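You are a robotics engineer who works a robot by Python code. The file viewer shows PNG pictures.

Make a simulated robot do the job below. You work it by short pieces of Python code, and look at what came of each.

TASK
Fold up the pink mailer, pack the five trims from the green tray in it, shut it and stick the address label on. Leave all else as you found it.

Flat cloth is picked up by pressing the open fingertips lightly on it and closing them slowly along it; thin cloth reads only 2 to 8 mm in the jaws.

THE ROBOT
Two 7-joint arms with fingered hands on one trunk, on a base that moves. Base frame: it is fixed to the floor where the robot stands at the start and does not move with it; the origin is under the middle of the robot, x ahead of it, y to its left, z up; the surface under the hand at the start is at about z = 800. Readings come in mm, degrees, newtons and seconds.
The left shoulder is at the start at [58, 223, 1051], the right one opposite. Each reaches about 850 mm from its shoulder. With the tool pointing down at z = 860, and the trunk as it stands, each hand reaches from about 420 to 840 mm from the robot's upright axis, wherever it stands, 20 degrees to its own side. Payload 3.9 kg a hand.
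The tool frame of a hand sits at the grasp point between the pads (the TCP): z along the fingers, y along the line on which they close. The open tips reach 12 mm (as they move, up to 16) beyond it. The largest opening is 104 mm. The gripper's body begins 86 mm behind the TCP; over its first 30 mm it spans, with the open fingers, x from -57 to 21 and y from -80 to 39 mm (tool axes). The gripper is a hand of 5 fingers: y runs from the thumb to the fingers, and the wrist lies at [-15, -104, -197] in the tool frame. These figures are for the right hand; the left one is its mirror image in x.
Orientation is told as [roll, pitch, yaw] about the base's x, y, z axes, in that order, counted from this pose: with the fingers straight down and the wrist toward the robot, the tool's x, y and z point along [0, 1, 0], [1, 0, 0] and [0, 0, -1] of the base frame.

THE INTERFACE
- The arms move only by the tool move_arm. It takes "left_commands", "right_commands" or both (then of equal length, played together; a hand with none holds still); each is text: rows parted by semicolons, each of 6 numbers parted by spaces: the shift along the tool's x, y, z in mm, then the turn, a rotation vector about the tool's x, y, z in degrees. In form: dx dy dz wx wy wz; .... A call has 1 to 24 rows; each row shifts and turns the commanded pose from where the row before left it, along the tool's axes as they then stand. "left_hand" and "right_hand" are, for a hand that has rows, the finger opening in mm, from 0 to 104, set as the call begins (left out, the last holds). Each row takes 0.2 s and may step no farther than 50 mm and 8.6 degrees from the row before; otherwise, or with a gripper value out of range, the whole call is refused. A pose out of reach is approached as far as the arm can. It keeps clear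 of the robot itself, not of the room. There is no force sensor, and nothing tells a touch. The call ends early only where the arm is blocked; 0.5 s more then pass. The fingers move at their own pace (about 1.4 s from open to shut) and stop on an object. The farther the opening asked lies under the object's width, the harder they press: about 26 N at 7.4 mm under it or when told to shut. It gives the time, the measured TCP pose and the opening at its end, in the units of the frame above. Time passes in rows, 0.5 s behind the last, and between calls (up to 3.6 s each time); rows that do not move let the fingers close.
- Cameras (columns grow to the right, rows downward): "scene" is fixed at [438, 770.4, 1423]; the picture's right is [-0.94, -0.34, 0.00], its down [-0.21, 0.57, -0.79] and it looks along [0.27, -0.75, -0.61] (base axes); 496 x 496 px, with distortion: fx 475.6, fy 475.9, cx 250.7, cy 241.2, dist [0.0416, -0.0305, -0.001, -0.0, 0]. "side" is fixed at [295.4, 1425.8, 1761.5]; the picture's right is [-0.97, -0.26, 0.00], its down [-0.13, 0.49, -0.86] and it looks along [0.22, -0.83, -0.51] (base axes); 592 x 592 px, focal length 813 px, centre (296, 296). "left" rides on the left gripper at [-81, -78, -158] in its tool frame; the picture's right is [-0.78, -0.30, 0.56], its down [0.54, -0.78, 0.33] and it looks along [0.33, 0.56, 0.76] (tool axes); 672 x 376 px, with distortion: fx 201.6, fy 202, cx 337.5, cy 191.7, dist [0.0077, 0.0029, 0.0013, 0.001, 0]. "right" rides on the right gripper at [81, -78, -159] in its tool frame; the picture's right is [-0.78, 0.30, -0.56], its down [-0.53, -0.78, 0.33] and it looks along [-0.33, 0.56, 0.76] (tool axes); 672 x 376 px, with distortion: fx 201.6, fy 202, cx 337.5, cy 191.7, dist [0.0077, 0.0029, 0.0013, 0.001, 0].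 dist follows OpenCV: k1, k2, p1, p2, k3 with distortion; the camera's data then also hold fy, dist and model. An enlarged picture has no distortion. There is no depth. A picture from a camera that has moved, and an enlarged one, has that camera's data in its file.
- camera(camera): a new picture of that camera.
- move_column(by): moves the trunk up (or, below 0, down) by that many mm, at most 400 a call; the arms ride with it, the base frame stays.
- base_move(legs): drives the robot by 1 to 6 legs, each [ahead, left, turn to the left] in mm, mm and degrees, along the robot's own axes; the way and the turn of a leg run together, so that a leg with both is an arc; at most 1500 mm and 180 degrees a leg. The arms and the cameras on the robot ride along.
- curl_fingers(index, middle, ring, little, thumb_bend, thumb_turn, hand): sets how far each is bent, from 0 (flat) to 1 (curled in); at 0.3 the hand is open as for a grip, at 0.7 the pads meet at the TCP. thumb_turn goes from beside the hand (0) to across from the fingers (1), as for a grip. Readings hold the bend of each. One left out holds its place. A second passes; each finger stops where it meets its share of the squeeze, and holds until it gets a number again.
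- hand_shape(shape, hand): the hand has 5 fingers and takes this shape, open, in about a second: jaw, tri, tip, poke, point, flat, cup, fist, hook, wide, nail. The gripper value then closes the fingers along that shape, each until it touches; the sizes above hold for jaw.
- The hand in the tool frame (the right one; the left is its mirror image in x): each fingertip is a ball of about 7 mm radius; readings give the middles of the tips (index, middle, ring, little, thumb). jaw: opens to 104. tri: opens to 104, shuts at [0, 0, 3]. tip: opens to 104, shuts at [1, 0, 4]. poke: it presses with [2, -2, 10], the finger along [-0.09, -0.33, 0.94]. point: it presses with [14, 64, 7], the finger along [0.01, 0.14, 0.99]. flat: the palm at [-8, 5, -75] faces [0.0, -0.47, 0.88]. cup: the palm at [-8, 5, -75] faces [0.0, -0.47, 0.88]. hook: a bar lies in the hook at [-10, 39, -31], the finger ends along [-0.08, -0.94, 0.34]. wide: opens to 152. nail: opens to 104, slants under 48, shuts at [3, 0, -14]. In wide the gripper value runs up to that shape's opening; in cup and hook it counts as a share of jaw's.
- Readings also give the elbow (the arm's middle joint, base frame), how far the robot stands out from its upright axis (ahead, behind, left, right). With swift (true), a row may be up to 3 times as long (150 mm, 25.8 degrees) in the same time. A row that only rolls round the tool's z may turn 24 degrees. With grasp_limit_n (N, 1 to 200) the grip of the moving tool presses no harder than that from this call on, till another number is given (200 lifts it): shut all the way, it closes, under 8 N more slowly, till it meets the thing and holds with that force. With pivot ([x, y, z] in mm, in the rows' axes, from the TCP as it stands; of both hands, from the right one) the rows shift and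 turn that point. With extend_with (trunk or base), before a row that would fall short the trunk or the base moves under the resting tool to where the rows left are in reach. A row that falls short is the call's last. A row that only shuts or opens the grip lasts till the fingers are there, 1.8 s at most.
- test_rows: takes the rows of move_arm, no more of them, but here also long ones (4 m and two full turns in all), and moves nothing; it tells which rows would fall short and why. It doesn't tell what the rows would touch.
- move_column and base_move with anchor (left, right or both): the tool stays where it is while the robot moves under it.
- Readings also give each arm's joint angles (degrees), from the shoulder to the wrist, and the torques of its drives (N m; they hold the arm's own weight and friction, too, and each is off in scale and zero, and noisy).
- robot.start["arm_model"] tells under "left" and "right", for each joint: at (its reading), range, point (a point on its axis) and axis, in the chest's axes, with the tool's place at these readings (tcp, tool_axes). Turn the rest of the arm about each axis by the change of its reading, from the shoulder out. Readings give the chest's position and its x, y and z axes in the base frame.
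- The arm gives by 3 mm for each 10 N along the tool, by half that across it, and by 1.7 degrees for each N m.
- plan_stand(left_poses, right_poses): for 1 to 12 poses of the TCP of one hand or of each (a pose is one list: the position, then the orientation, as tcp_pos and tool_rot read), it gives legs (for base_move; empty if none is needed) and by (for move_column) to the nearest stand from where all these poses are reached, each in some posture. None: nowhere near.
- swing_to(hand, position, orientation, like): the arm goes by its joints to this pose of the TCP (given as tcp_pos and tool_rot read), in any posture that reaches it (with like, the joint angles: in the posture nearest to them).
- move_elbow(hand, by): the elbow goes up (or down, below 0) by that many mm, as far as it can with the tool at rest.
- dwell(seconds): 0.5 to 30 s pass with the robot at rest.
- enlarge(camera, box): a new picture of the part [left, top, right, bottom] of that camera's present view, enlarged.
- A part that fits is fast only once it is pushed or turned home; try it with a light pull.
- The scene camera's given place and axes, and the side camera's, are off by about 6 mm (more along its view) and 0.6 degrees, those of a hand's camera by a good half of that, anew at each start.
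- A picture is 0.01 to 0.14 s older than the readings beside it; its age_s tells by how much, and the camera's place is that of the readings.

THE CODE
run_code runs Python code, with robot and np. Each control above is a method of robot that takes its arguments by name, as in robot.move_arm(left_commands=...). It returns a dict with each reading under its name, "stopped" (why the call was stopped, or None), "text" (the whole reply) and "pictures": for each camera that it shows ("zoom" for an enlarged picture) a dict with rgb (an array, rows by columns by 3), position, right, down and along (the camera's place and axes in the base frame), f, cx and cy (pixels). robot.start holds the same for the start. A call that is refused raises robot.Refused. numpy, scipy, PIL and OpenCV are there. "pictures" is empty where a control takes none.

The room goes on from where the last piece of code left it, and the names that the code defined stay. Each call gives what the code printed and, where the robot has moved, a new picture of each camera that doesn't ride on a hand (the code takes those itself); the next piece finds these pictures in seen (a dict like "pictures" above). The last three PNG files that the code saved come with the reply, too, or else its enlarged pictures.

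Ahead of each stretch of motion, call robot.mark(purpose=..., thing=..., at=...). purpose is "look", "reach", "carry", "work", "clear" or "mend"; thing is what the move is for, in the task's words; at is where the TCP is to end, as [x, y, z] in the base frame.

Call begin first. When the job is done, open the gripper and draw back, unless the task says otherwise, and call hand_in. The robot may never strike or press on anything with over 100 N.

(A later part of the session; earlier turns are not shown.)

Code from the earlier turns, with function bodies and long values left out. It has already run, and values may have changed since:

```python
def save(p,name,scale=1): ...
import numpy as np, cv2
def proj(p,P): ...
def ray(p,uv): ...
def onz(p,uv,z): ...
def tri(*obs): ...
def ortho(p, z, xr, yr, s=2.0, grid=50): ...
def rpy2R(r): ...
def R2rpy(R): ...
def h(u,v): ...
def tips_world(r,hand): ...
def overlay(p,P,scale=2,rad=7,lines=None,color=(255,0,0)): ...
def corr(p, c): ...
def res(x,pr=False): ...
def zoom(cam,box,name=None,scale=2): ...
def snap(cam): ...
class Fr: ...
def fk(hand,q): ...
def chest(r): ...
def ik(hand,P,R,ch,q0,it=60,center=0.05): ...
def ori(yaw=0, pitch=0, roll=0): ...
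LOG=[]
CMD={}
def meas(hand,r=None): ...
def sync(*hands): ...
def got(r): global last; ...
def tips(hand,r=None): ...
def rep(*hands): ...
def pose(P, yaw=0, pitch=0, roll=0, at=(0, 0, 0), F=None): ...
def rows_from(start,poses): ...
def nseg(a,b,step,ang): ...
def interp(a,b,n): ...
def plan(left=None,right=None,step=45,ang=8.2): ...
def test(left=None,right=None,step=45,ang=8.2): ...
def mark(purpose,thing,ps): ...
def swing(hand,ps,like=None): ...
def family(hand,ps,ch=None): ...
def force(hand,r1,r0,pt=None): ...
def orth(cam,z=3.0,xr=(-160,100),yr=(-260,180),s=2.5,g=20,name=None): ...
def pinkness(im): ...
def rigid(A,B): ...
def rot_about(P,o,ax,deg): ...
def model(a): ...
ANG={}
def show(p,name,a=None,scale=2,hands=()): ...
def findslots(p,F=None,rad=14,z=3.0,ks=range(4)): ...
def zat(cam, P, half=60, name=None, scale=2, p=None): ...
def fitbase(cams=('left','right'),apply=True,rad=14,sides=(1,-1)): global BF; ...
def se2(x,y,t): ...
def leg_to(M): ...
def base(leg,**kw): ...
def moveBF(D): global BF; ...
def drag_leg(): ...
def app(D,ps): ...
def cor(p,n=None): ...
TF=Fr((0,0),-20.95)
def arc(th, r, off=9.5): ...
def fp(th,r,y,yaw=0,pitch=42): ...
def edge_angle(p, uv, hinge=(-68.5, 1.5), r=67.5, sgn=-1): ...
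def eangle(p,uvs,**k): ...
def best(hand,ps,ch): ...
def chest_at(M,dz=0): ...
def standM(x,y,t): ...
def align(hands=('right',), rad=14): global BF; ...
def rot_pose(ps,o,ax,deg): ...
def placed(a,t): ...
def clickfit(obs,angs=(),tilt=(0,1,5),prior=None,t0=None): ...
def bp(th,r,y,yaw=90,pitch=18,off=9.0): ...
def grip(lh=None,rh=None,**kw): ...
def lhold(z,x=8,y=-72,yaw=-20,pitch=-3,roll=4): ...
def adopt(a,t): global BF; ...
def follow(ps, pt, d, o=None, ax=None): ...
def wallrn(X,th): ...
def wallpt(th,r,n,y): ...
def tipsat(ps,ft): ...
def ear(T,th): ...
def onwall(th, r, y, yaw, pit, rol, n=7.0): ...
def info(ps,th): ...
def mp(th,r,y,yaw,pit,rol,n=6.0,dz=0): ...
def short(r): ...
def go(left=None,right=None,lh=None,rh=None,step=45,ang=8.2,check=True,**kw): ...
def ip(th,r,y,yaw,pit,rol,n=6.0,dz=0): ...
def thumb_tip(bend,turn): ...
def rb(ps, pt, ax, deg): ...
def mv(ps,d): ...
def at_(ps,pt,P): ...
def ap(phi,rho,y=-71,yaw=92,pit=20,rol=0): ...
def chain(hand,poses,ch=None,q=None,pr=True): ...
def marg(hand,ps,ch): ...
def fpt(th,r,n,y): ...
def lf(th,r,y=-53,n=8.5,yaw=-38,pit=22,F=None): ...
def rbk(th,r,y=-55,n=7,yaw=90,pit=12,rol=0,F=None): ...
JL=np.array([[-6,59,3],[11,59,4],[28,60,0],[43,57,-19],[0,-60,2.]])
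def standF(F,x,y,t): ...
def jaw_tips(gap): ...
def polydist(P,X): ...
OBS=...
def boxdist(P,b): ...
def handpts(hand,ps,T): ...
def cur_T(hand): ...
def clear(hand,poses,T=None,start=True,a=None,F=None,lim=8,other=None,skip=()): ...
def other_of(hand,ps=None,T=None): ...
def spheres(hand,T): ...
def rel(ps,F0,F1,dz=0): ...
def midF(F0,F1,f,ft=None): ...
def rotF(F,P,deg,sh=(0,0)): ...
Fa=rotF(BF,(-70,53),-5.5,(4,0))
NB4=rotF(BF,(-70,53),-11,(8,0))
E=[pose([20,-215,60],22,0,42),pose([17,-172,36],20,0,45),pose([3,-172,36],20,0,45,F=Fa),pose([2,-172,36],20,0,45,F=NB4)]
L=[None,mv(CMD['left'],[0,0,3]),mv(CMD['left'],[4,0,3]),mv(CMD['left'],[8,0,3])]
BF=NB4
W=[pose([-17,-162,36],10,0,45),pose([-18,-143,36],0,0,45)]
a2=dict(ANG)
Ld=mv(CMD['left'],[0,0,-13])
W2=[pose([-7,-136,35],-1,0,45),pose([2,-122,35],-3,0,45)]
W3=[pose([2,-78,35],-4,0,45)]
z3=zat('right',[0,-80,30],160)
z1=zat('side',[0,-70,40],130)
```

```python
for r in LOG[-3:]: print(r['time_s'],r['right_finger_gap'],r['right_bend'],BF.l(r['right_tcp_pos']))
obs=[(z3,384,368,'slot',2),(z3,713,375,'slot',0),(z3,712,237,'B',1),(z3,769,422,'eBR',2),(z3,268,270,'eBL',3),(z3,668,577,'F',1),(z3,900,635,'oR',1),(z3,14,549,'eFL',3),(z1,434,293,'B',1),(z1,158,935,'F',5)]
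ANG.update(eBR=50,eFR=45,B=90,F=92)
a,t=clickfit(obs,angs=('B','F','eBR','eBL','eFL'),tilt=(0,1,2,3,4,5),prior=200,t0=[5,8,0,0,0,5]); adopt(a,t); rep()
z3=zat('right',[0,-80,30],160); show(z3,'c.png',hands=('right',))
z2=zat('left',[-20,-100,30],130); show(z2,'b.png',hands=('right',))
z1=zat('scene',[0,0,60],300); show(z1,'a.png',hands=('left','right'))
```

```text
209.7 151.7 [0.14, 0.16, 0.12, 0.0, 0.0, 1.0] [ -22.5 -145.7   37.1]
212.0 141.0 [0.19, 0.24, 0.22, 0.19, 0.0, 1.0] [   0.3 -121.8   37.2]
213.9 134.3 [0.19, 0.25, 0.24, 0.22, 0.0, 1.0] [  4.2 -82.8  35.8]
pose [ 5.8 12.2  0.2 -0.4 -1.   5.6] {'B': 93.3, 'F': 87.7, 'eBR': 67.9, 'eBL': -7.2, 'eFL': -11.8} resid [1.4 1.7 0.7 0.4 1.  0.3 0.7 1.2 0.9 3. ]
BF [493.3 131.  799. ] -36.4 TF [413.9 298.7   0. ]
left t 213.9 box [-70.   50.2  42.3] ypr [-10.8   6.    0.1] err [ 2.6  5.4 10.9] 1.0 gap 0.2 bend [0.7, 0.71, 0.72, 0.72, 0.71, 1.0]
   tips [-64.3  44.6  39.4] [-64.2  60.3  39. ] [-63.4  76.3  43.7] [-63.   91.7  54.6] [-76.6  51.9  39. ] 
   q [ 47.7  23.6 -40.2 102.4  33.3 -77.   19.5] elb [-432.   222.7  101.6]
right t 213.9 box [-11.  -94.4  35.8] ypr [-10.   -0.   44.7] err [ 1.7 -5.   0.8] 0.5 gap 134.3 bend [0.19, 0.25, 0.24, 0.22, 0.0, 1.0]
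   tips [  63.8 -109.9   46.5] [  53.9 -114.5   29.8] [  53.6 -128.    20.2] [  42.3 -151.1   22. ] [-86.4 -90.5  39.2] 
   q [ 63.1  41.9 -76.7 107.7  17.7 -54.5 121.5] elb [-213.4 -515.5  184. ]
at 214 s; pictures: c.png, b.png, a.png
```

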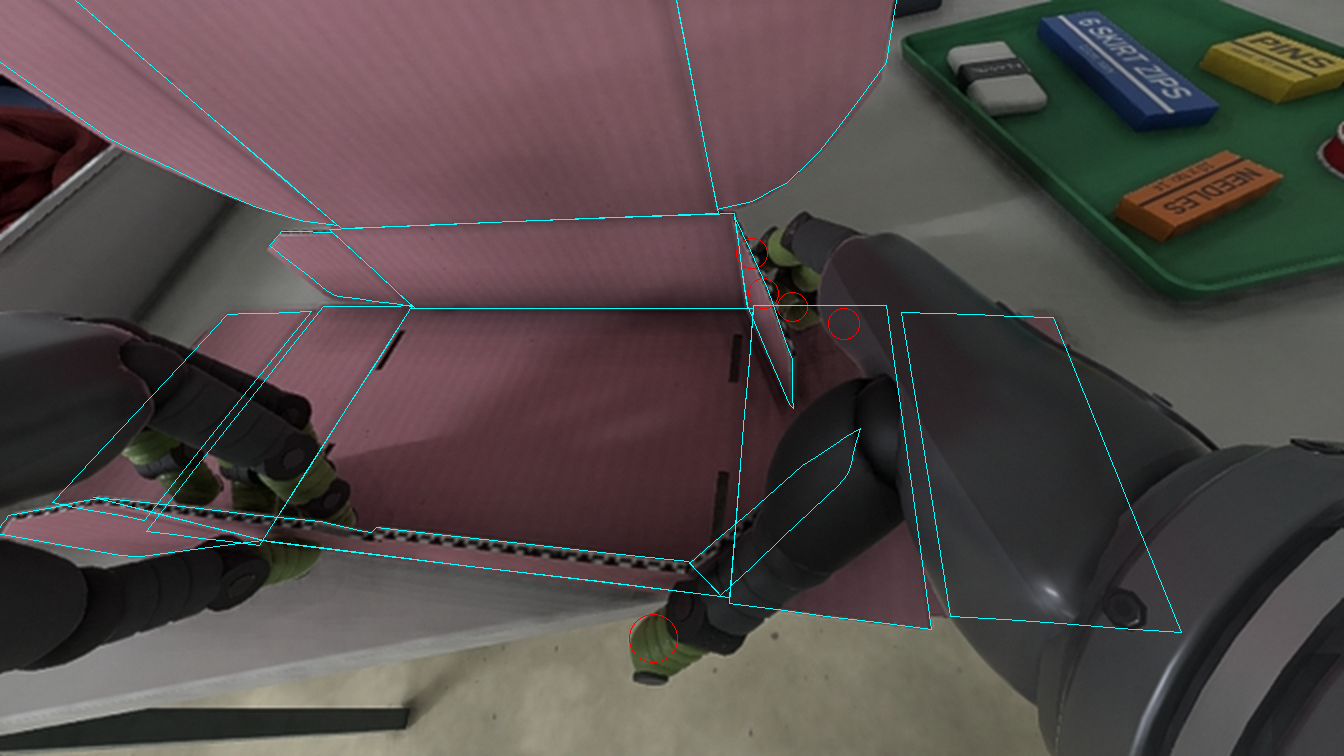

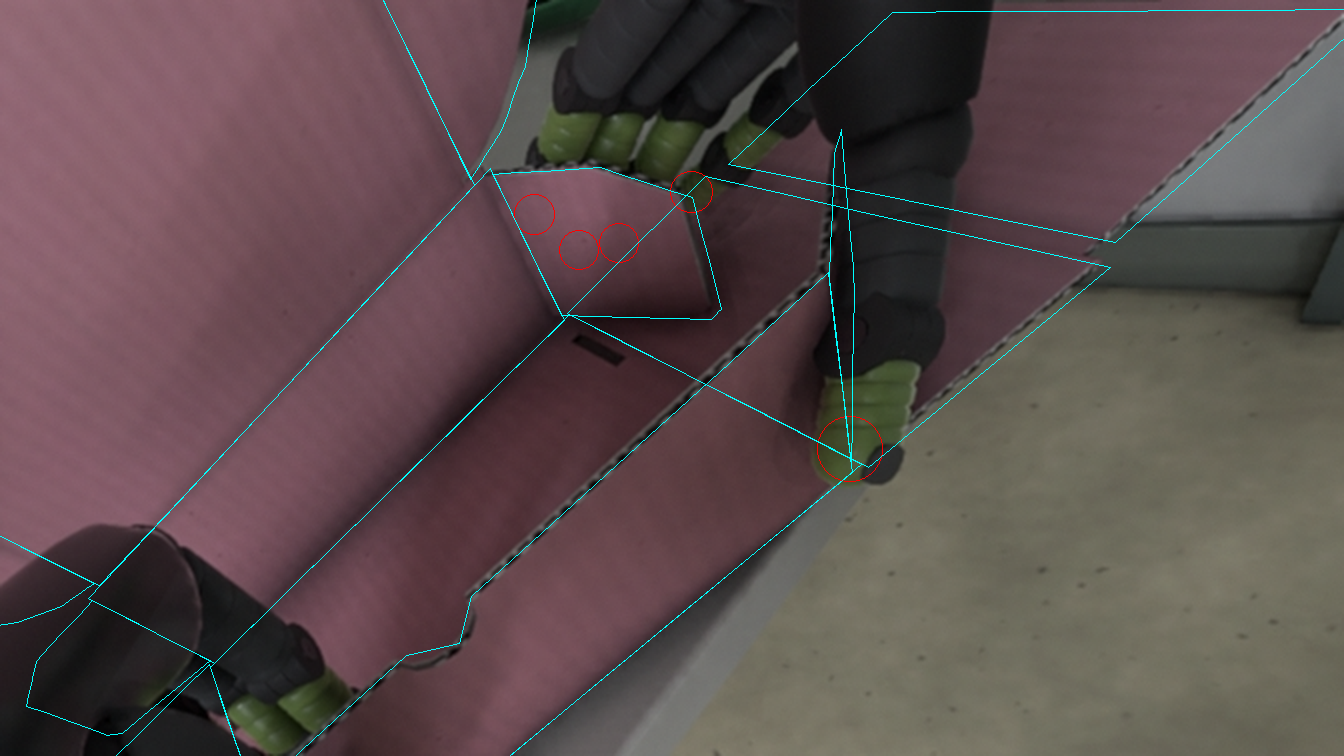

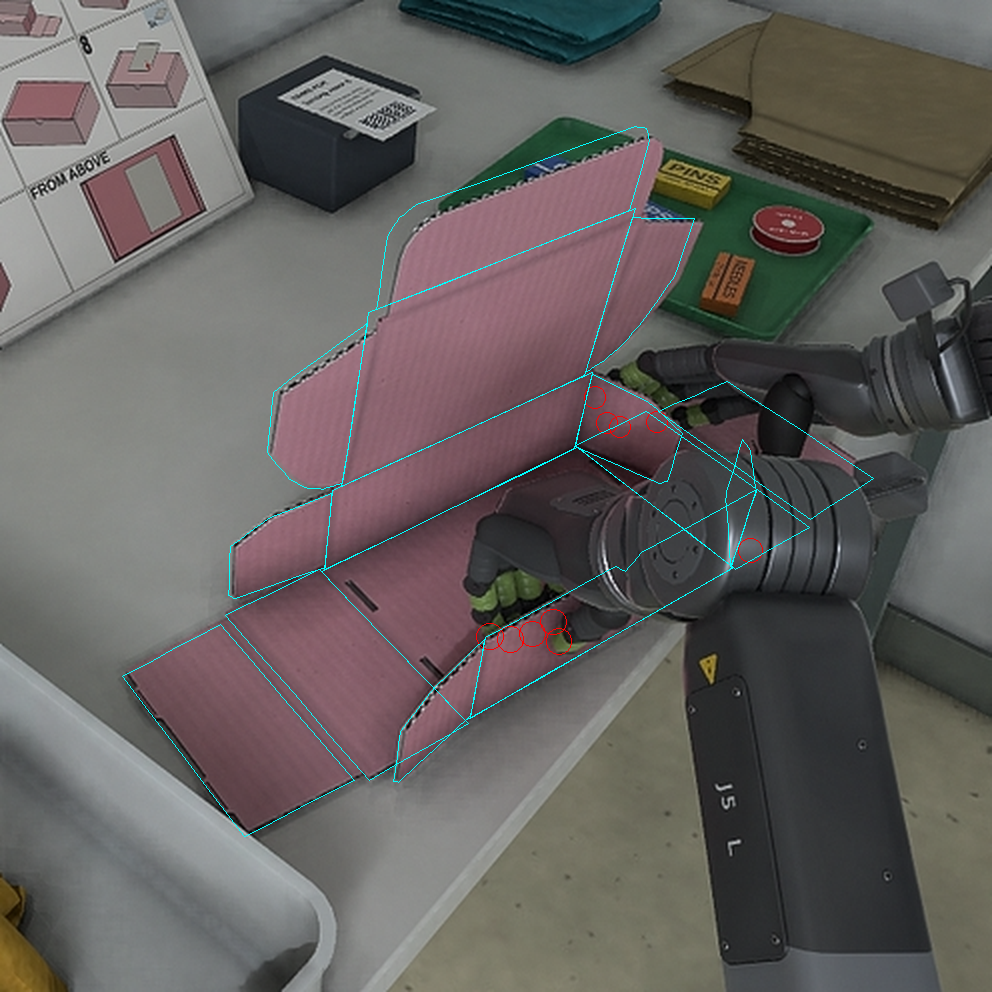

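```python
NB5=rotF(BF,(-70,50),-8.5,(0,0)); print(TF.l(NB5.c),NB5.th-TF.th)
sync()
Rr_=[rel(CMD['right'],BF,rotF(BF,(-70,50),d)) for d in (-4,-8.5)]
Ll_=[mv(CMD['left'],[0,0,1.5])]
mark('mend','pink mailer',Rr_[-1])
go(right=Rr_,left=Ll_,step=8); BF=NB5
fitbase(('right',),rad=16); rep(); print(TF.l(BF.c),BF.th-TF.th)
ANG.update(eFR=50)
LH=[pose([-66,40,50],-3,2),pose([-56,8,35],0,-4),pose([-56,5,-2],0,-5)]
clear('left',LH,T=[60,104,104],lim=12,other=other_of('right')); print(tipsat(LH[-1],JL).round())
z3=zat('right',[0,-80,30],160); show(z3,'c.png',hands=('right',))
```

```text
[403.4 291.5   0. ] -23.94291747286233
   right 2 -7.5 8.0 0.81
   right 0 6.8 7.0 0.78
shift [-0.2  4.9] turn 4.03 resid 0.8
BF [484.3 131.6 799. ] -40.86
left t 215.2 box [-67.3  48.9  41.4] ypr [-6.8  5.7  0. ] err [-0.9 -1.1 -2.4] 0.6 gap 0.2 bend [0.7, 0.71, 0.71, 0.72, 0.7, 1.0]
   tips [-62.5  43.3  37.9] [-62.2  59.4  38.1] [-62.   75.9  42.7] [-61.   91.4  53. ] [-74.   50.1  38.1] 
   q [ 47.8  23.5 -40.4 102.2  33.6 -77.1  19.1] elb [-437.5  193.6  100.3]
right t 215.2 box [-18.6 -93.7  36.1] ypr [-13.5   0.3  45. ] err [-0.9  4.6  0.3] 0.7 gap 132.3 bend [0.19, 0.25, 0.24, 0.22, 0.0, 1.0]
   tips [  55.3 -114.2   48. ] [  46.1 -119.    30.6] [  43.9 -131.2   20.8] [  32.  -153.4   22.1] [-89.6 -80.5  39.8] 
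   q [ 60.1  39.7 -76.5 113.5  10.  -67.6 130.5] elb [-172.8 -517.4  168.5]
[405.2 296.1   0. ] -19.912021889416256
  l 0 [-66.  40.  50.] {}
  l 1 [-56.   8.  35.] {}
  l 2 [-56.   5.  -2.] {'base': (-8, 'index'), 'table': (-18, 'middle'), 'F': (-2, 'palm')}
[[   3.   -1.  -10.]
 [   2.   16.  -11.]
 [   4.   33.   -7.]
 [   2.   48.   12.]
 [-116.    5.    1.]]
at 216 s; pictures: scene, side, c.png
```

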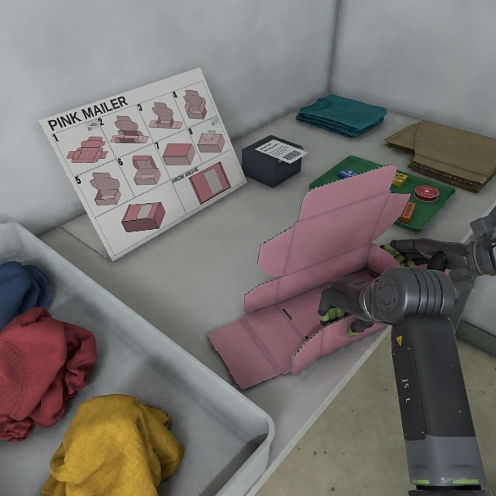

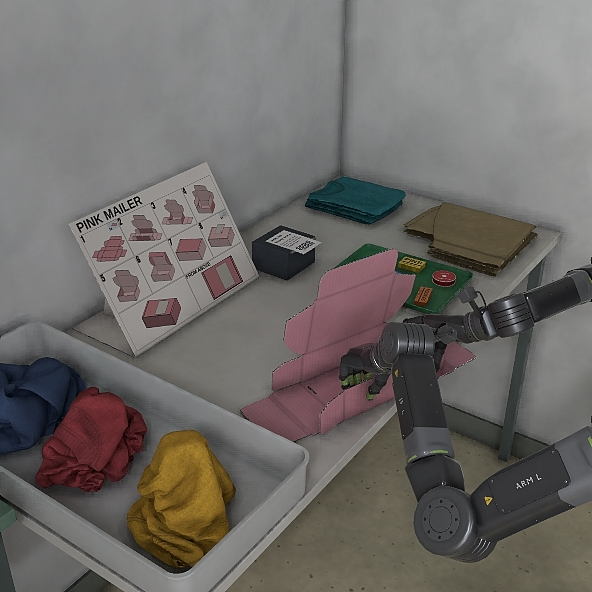

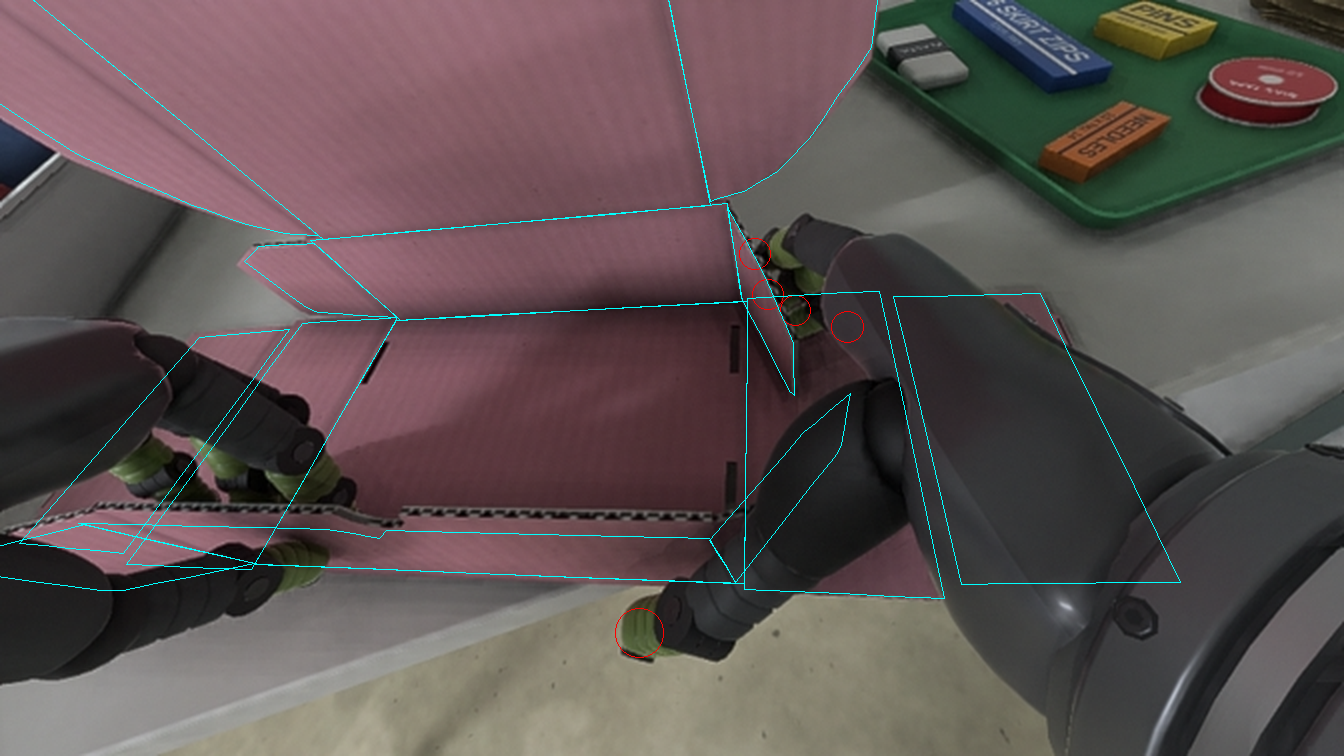

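```python
import inspect
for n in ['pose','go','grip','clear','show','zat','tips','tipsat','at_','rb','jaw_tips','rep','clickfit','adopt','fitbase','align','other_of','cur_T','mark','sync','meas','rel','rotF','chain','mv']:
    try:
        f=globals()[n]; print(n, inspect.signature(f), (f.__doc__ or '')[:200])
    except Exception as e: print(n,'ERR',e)
print(ANG)
rep()
import time
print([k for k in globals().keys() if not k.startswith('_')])
```

```text
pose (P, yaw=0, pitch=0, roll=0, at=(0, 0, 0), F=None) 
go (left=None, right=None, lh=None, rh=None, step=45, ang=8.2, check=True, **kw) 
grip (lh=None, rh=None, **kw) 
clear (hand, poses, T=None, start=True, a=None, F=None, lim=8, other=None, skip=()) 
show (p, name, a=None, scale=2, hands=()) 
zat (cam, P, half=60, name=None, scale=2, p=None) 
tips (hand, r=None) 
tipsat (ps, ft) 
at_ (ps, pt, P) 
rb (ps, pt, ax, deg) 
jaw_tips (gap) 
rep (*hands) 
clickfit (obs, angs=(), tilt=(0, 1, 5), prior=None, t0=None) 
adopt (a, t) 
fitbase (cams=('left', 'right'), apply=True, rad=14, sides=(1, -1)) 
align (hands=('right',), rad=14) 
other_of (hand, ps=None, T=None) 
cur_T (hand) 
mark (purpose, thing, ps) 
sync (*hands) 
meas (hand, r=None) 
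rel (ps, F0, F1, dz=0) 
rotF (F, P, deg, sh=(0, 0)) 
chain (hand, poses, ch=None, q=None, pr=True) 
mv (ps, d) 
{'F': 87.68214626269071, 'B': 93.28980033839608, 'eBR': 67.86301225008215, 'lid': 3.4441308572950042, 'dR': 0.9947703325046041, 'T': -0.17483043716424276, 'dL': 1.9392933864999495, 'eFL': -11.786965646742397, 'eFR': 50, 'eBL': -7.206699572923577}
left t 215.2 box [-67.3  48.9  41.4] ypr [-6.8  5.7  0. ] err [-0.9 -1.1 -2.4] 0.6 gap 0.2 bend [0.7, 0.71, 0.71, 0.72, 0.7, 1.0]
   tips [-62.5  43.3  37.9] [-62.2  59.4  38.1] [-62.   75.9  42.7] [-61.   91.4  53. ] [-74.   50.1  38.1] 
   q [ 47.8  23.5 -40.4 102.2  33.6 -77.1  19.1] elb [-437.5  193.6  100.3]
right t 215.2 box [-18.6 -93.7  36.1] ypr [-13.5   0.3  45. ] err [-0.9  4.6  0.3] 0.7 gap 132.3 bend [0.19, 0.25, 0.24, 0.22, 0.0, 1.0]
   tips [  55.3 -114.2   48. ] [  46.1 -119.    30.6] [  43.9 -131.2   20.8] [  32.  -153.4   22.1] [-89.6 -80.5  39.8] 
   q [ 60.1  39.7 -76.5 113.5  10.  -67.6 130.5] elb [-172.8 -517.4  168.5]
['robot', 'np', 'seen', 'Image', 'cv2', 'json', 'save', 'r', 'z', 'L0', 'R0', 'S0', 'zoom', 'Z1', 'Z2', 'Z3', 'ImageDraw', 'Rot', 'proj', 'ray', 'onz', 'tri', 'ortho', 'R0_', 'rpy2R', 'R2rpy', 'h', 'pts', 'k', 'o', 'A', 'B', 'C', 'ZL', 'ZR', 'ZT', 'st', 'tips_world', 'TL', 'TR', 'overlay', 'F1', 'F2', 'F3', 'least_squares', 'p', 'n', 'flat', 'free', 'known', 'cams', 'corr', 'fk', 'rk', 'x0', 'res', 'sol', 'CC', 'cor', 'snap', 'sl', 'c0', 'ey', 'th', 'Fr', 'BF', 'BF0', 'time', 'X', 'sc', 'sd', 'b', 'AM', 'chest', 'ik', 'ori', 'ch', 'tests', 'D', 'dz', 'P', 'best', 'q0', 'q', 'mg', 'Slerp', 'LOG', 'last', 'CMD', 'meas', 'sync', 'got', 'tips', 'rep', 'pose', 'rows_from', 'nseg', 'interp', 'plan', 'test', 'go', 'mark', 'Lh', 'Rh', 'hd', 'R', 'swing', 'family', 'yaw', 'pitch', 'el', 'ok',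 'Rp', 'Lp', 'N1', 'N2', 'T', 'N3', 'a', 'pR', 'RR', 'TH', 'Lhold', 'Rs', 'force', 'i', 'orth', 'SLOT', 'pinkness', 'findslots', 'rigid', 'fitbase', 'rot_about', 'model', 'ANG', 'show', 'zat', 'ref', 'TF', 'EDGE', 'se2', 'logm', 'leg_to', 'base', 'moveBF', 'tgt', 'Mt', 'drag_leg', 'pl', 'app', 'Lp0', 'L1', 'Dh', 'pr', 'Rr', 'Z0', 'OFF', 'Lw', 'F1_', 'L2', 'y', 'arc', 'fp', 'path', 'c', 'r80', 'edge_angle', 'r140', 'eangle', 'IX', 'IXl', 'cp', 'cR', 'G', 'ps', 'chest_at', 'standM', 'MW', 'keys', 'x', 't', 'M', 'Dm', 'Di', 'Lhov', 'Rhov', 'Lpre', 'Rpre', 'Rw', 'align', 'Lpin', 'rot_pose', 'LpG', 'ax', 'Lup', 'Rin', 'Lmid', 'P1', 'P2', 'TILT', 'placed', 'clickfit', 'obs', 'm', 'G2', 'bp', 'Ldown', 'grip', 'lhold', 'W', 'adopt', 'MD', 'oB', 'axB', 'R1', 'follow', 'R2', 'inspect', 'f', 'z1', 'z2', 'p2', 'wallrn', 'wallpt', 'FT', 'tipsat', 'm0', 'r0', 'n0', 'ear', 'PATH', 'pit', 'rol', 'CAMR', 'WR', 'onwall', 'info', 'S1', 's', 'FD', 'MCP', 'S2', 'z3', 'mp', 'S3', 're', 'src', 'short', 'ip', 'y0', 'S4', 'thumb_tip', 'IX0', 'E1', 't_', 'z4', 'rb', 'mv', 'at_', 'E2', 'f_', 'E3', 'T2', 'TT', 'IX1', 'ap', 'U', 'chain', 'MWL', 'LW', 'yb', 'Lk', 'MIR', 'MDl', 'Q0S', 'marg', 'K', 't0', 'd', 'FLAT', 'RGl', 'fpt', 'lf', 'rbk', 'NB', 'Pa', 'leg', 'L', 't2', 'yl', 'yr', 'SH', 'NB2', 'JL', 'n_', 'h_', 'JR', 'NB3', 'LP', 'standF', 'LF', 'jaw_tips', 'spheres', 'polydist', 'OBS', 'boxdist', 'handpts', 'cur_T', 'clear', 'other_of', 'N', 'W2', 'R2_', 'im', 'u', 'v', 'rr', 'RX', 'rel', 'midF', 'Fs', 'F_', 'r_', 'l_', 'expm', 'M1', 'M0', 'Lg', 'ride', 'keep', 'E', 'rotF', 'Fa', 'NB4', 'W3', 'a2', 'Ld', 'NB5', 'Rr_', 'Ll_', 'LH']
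at 216 s; pictures: none, as the robot has not moved
```

```python
print(BF.c,BF.th, TF.c, TF.th)
pr_=snap('right'); pl_=snap('left')
show(pr_,'r.png',scale=2); show(pl_,'l.png',scale=2)
z=zat('scene',[0,0,30],half=110,name='s.png')
```

```text
[484.3 131.6 799. ] -40.862021889416255 [  0.   0. 799.] -20.95
at 217 s; pictures: r.png, l.png, s.png
```

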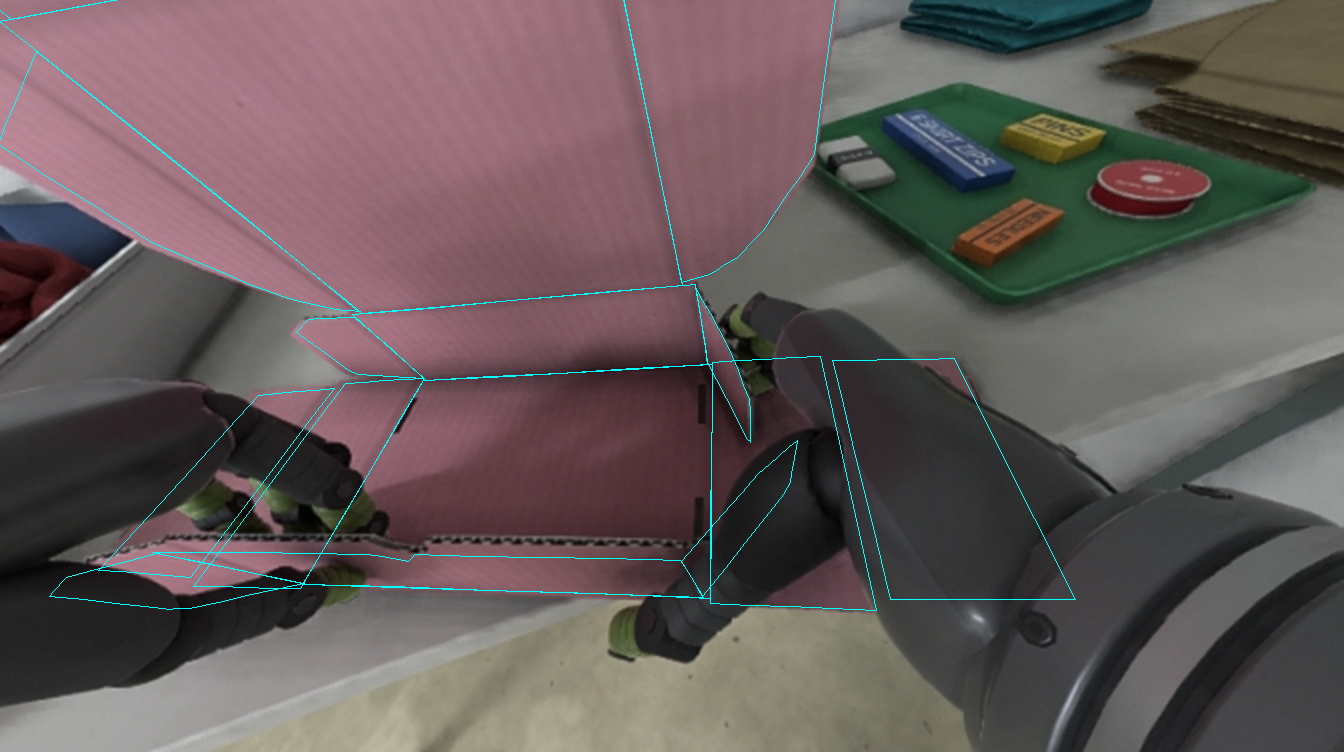

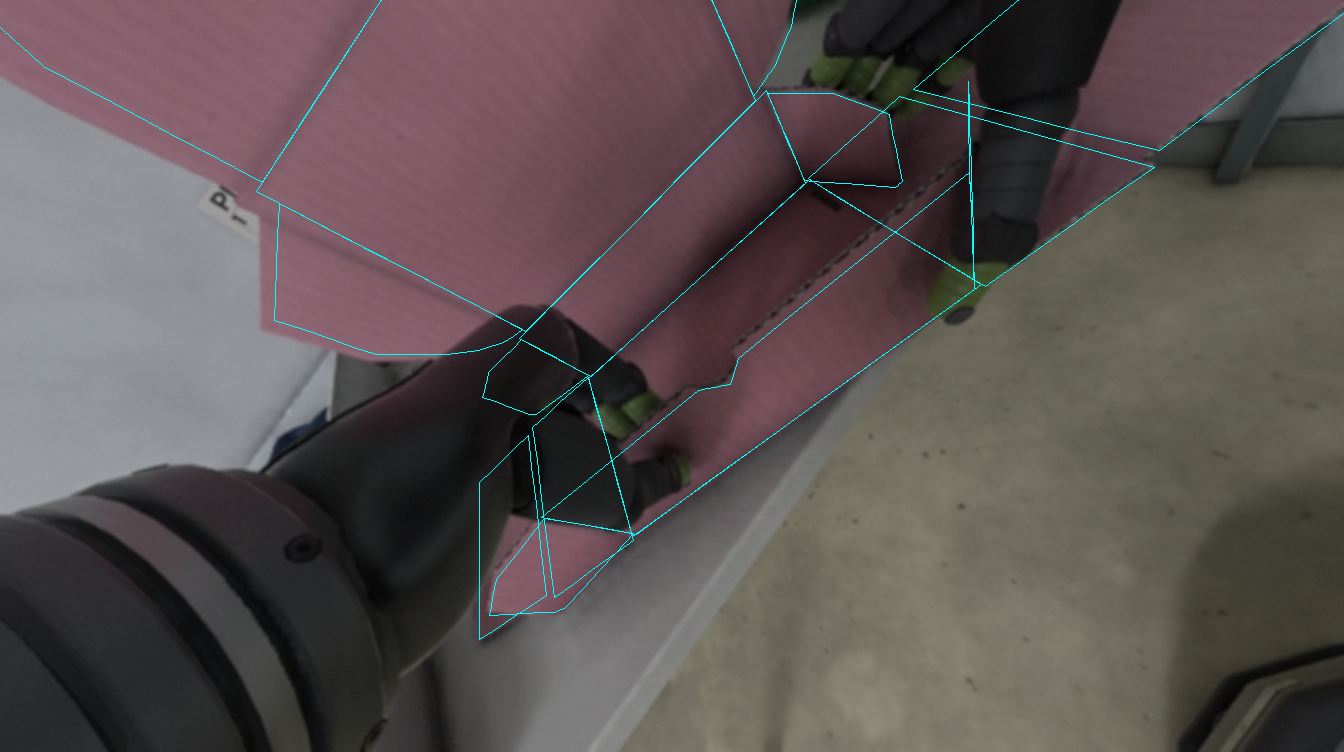

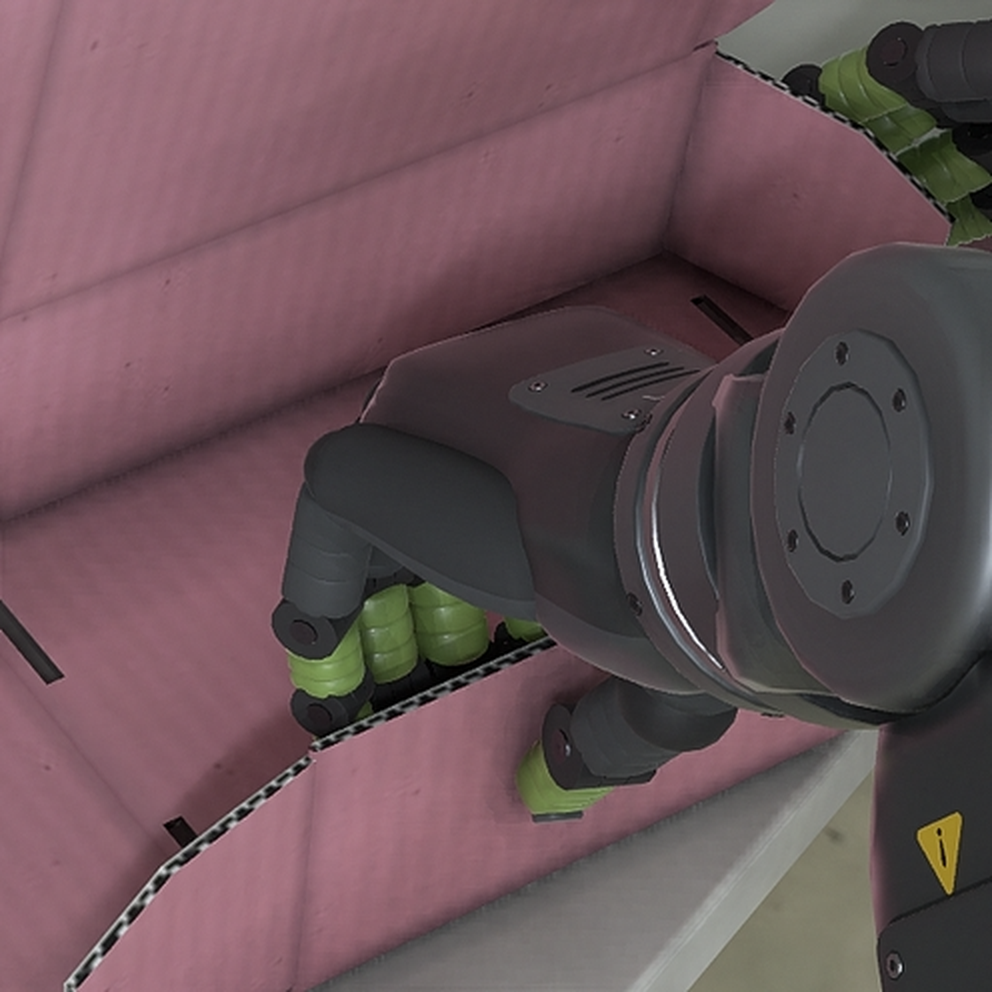

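```python
show(snap('scene'),'s.png',scale=2,hands=('left','right'))
show(snap('side'),'sd.png',scale=2)
print([ (BF.l(p[0]).round()) for p in LH])
clear('left',LH,T=[104,104,104],other=other_of('right'))
print(OBS)
```

```text
[array([-66.,  40.,  50.]), array([-56.,   8.,  35.]), array([-56.,   5.,  -2.])]
  l 0 [-66.  40.  50.] {}
  l 1 [-56.   8.  35.] {}
  l 2 [-56.   5.  -2.] {'base': (-8, 'index'), 'table': (-18, 'middle'), 'F': (-2, 'palm')}
{'table': ((324, -900, -40), (1100, 1100, 0)), 'bin': ((335, 592, 0), (900, 950, 85)), 'tray': ((403, -230, 0), (712, -3, 20)), 'disp': ((765, -80, 0), (900, 45, 78)), 'card': ((840, 70, 0), (950, 490, 265))}
at 217 s; pictures: s.png, sd.png
```

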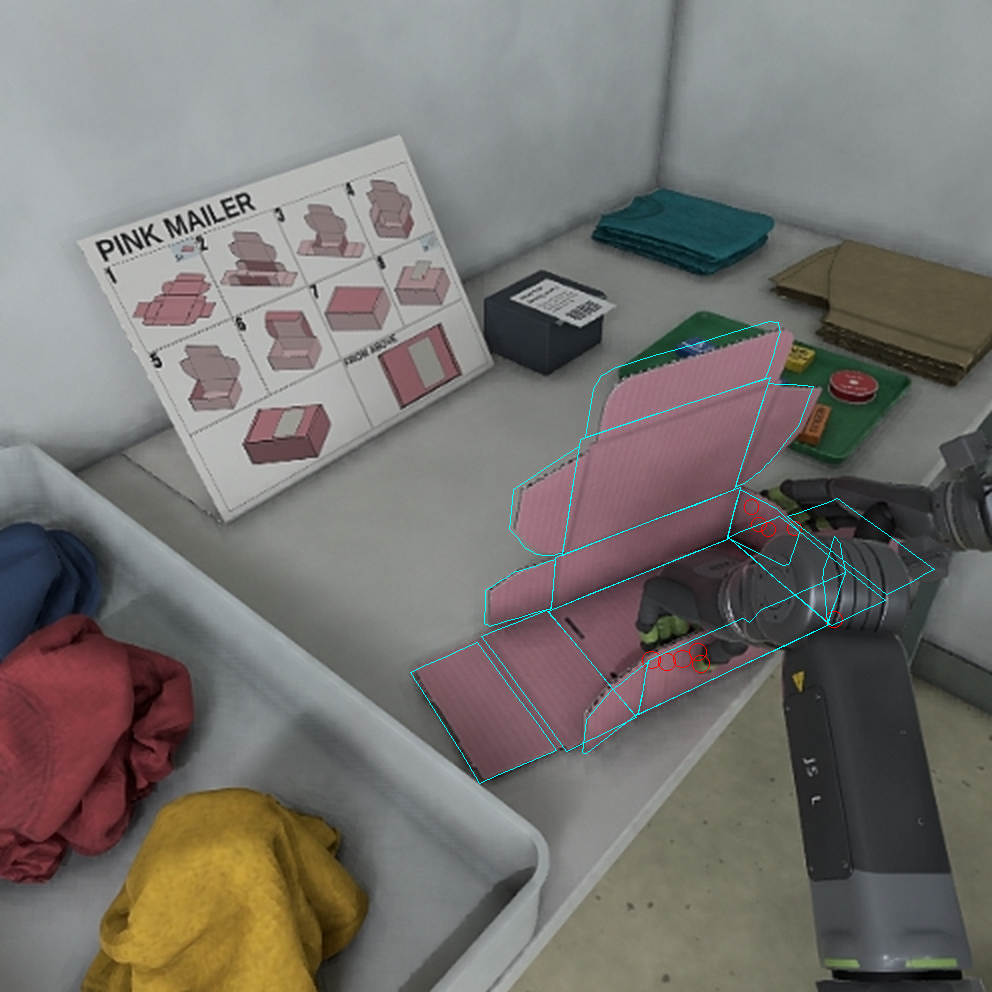

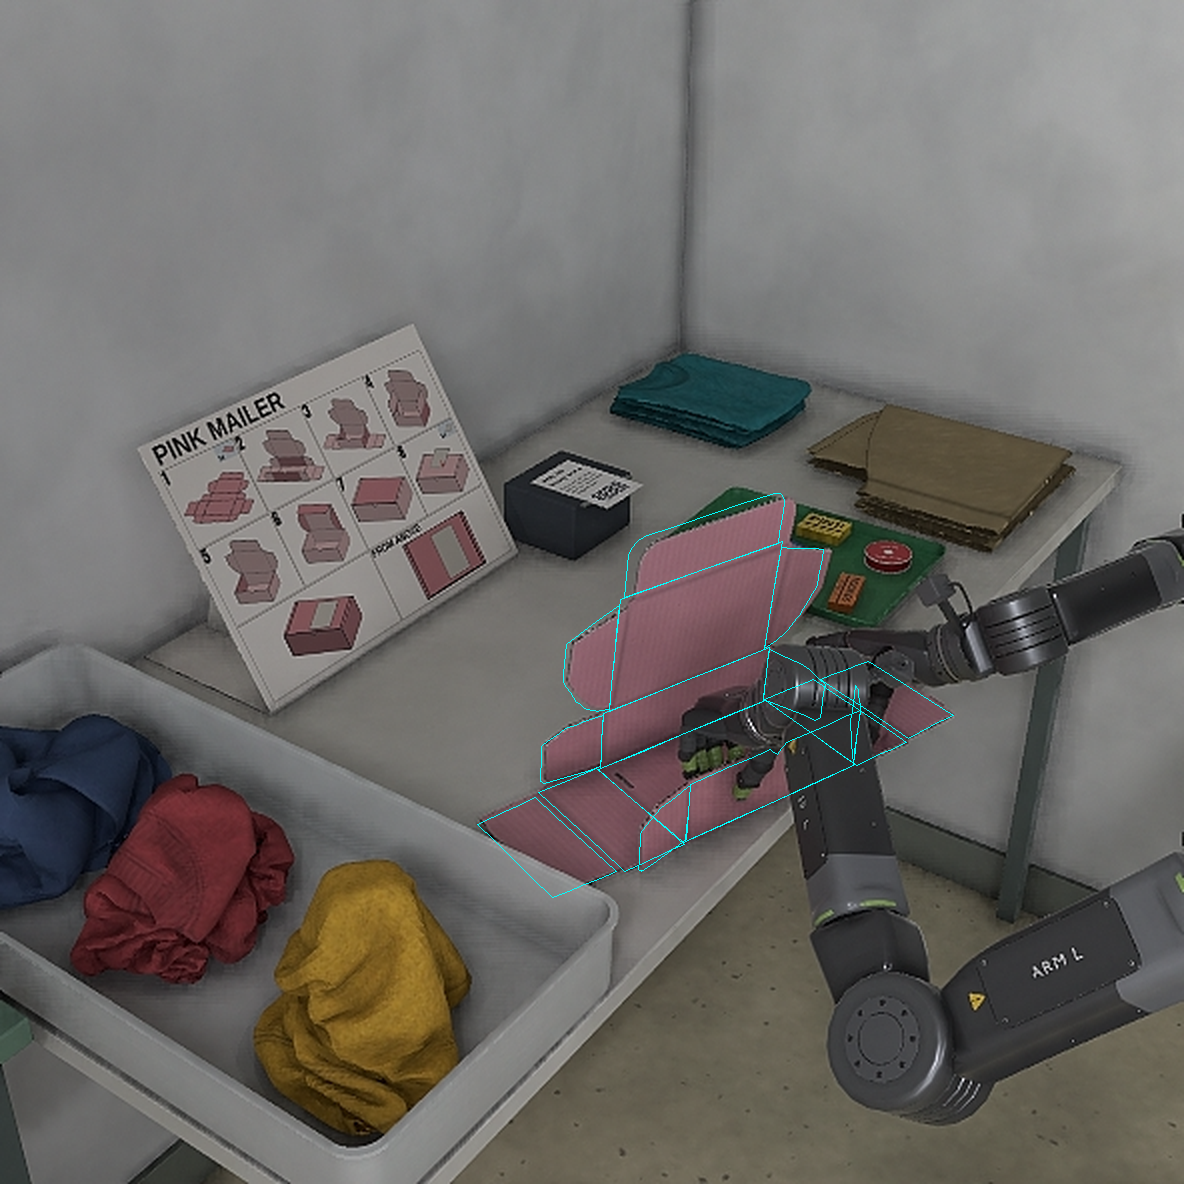

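```python
a1=dict(ANG); a1.update(B=85,F=87,eBR=30,eFR=15)
RA=[pose([-14,-122,34],-8,0,42),pose([-2,-147,30],0,0,37)]
clear('right',RA,T=[135,125],a=a1,lim=12,other=other_of('left'))
RB_=[pose([0,-147,29],0,0,35),pose([0,-134,29],0,0,35),pose([0,-104,29],0,0,35),pose([0,-80,29],0,0,35)]
oL=other_of('left',LH[-1],jaw_tips(104))
for s,g,e in zip(RB_,[85,55,55,55],[35,58,105,137]):
    a2=dict(a1); a2.update(eBR=e,eFR=e,B=88,F=88)
    clear('right',[s],T=g,a=a2,start=s,lim=15,other=oL)
    print(tipsat(s,jaw_tips(g)))
chain('right',RA+RB_)
```

```text
r 0 [ -14. -122.   34.] {'F': (5, 'thumb'), 'eFR': (3, 'thumb'), 'eBR': (-8, 'index')}
  r 1 [  -2. -147.   30.] {'eFR': (-2, 'thumb'), 'eBR': (-7, 'index'), 'oR': (9, 'ring'), 'iR': (11, 'ring')}
  r 0 [   0. -147.   29.] {'eFR': (0, 'thumb'), 'eBR': (-4, 'index'), 'oR': (3, 'ring'), 'iR': (8, 'ring'), 'table': (6, 'ring')}
[[  50.  -140.    29.5]
 [  49.7 -153.7   19.4]
 [  50.7 -169.7   13.1]
 [  48.6 -192.2   18.6]
 [ -50.7 -145.7   27.1]]
  r 0 [   0. -134.   29.] {'eFR': (-3, 'thumb'), 'eBR': (-7, 'index'), 'oR': (3, 'ring'), 'iR': (7, 'little'), 'table': (6, 'ring')}
[[  35.7 -126.4   28.6]
 [  34.9 -140.7   19.4]
 [  35.9 -156.3   13.4]
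 [  35.4 -177.7   16.5]
 [ -35.9 -132.4   26.7]]
  r 0 [   0. -104.   29.] {'base': (10, 'middle'), 'eFR': (-2, 'thumb'), 'eBR': (-7, 'index'), 'dR': (13, 'index'), 'oR': (3, 'ring'), 'table': (6, 'ring')}
[[  35.7  -96.4   28.6]
 [  34.9 -110.7   19.4]
 [  35.9 -126.3   13.4]
 [  35.4 -147.7   16.5]
 [ -35.9 -102.4   26.7]]
  r 0 [ -0. -80.  29.] {'base': (3, 'ring'), 'B': (5, 'middle'), 'lid': (11, 'index'), 'eFR': (-2, 'thumb'), 'eBR': (-5, 'index'), 'dR': (10, 'middle'), 'oR': (4, 'ring'), 'table': (6, 'ring')}
[[  35.7  -72.4   28.6]
 [  34.9  -86.7   19.4]
 [  35.9 -102.3   13.4]
 [  35.4 -123.7   16.5]
 [ -35.9  -78.4   26.7]]
r tcp [ -14. -122.   34.] wrist [-137. -249.  170.] elb [-200. -544.  142.] [ 50.  43. -62. 114.  17. -62. 112.] e 0.0 mg 30
r tcp [  -2. -147.   30.] wrist [-106. -278.  178.] elb [-203. -564.  154.] [ 50.  47. -58. 111.  28. -57.  96.] e 0.0 mg 33
r tcp [   0. -147.   29.] wrist [-104. -272.  182.] elb [-205. -556.  145.] [ 48.  45. -55. 111.  29. -60.  92.] e 0.0 mg 33
r tcp [   0. -134.   29.] wrist [-104. -259.  182.] elb [-205. -541.  133.] [ 47.  41. -53. 109.  27. -62.  90.] e 0.0 mg 35
r tcp [   0. -104.   29.] wrist [-104. -229.  182.] elb [-201. -510.  119.] [ 47.  35. -52. 106.  25. -65.  89.] e 0.0 mg 38
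r tcp [ -0. -80.  29.] wrist [-104. -205.  182.] elb [-199. -484.  111.] [ 48.  31. -51. 104.  23. -66.  88.] e 0.0 mg 40
at 217 s; pictures: none, as the robot has not moved
```

```python
RA=[CMD['right'],pose([-12,-120,35],-8,0,42),pose([-2,-147,31],0,0,36)]
mark('reach','right ears of the pink mailer',RA[-1])
go(right=RA,rh=142,step=14)
rep('right')
pr_=snap('right'); 
fitbase(cams=('right',),apply=True)
show(pr_,'r.png',a=a1,scale=2)
show(snap('left'),'l.png',a=a1,scale=2)
```

```text
right t 219.9 box [  -6.6 -141.4   30.2] ypr [ 0.4 -0.1 36.1] err [-4.6  5.6 -0.8] 0.4 gap 141.6 bend [0.19, 0.19, 0.17, 0.05, 0.0, 1.0]
   tips [  70.3 -141.1   42.4] [  71.3 -155.5   31.1] [  71.9 -170.2   23.6] [  67.3 -196.3   29.6] [ -85.3 -147.7   38.2] 
   q [ 67.4  50.1 -80.5 111.7  28.  -52.5 109.6] elb [-170.2 -567.8  213.5]
   right 2 -0.5 -2.0 0.95
   right 0 3.8 -0.7 0.94
   right 1 3.2 -2.3 0.77
shift [ 1.5 -1.9] turn 1.1 resid 0.8
BF [484.2 129.2 799. ] -39.76
at 220 s; pictures: scene, side, r.png, l.png
```

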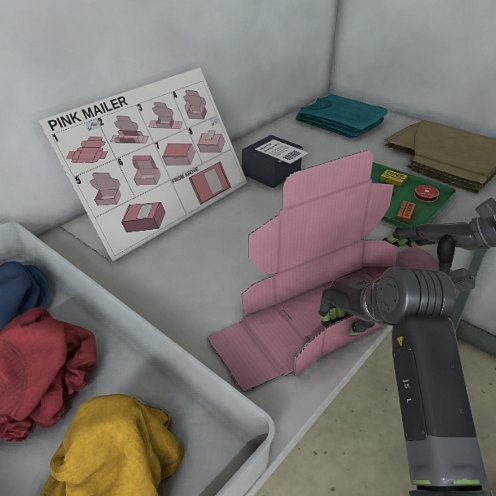

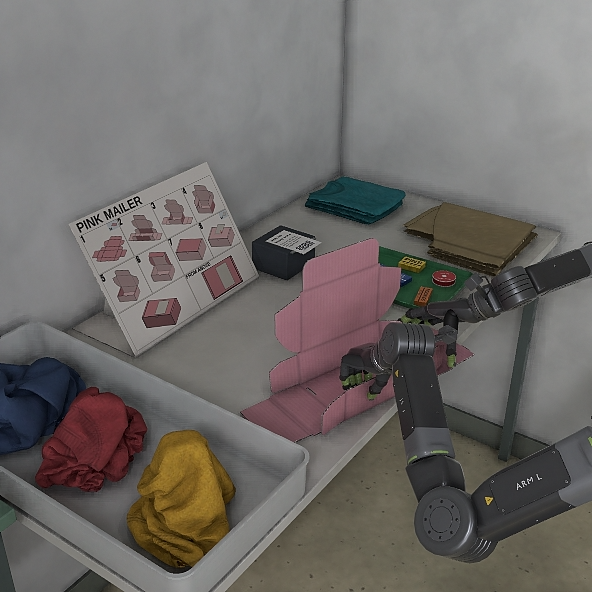

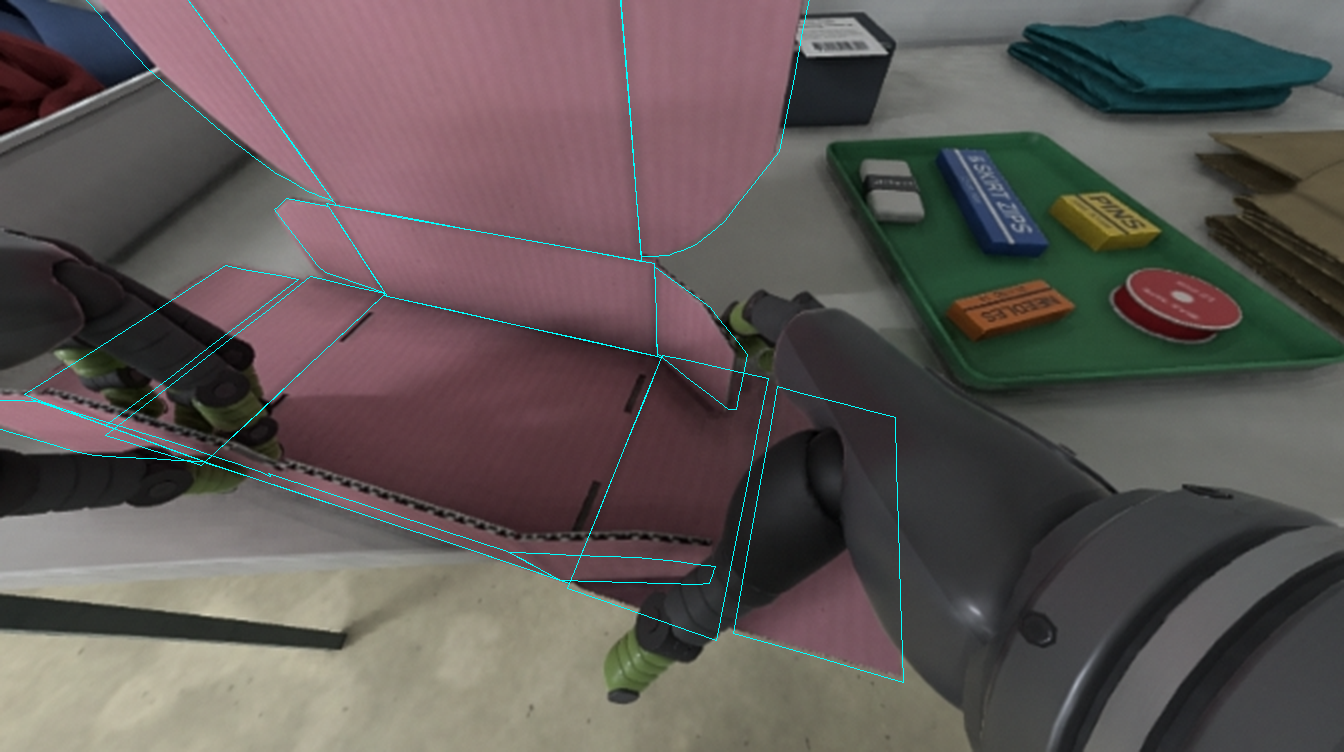

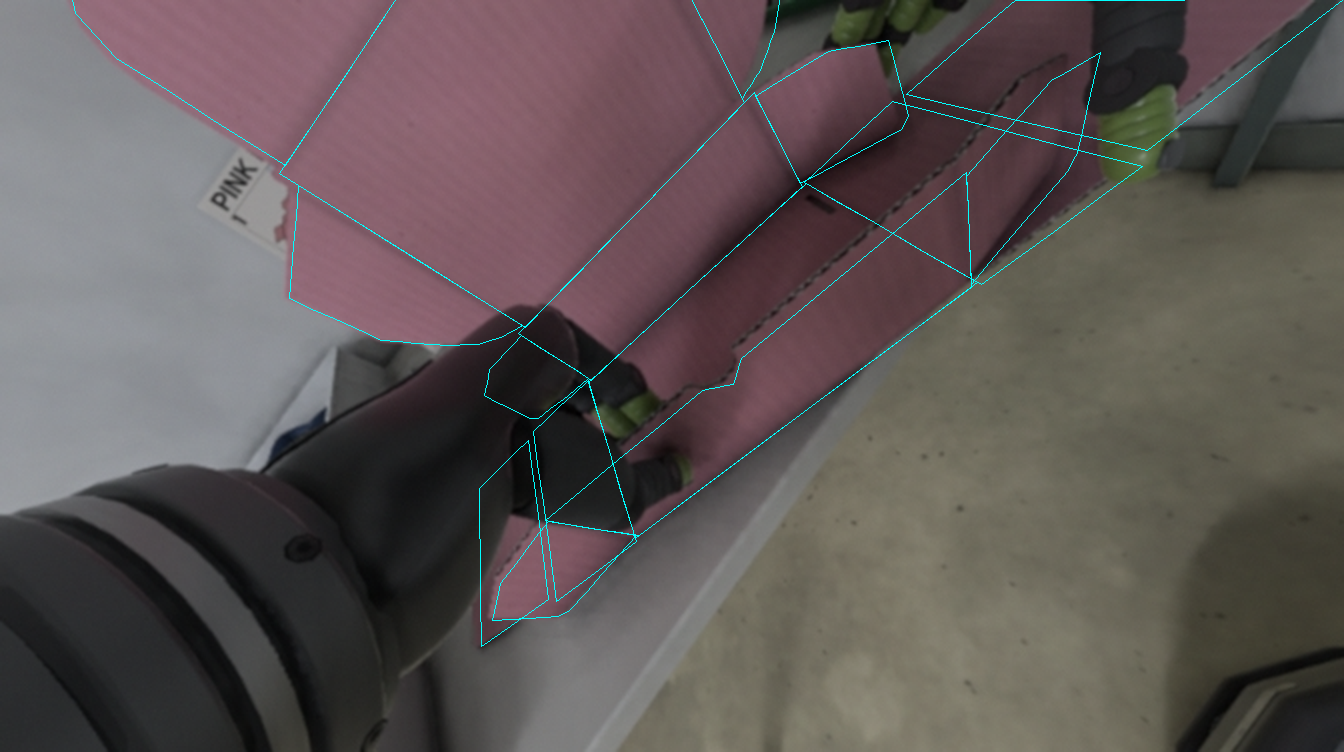

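```python
sync('right')
LH=[pose([-65,42,46],-4,3),pose([-56,10,34],0,-4),pose([-56,6,20],0,-5),pose([-56,6,2],0,-5)]
mark('work','hold the pink mailer down',LH[-1])
go(left=[CMD['left']]+LH,lh=104,step=[10,10,14,10,9])
rep()
pr_=snap('right'); 
fitbase(cams=('right',),apply=True)
show(pr_,'r.png',a=a1,scale=2)
show(snap('left'),'l.png',a=a1,scale=2)
```

```text
left t 224.5 box [-53.9   1.3  14.2] ypr [ 0.2 -0.7  0.3] err [ 2.1 -4.7 12.2] 4.3 gap 101.1 bend [0.3, 0.33, 0.3, 0.31, 0.3, 0.97]
   tips [ 5.3 -5.2 11.2] [ 1.3 14.9 11.6] [ 5.3 28.7 13.3] [ 2.2 45.  32.5] [-114.     1.6   12.7] 
   q [ 50.3  13.  -45.9  93.5  24.4 -83.7  29.2] elb [-398.8  153.7   94.2]
right t 224.5 box [ -11.7 -139.6   31.8] ypr [-0.8  0.2 36.1] err [-0.9 -0.3  1.6] 0.3 gap 141.6 bend [0.19, 0.19, 0.17, 0.05, 0.0, 1.0]
   tips [  65.2 -141.    44.4] [  65.9 -155.4   33.1] [  66.2 -170.1   25.6] [  61.  -196.    31.6] [ -90.6 -144.3   39.4] 
   q [ 67.2  50.  -80.5 111.4  28.  -52.4 109.6] elb [-184.  -561.7  212.1]
   right 0 -0.8 -0.7 0.95
too few slots
at 224 s; pictures: scene, side, r.png, l.png
```

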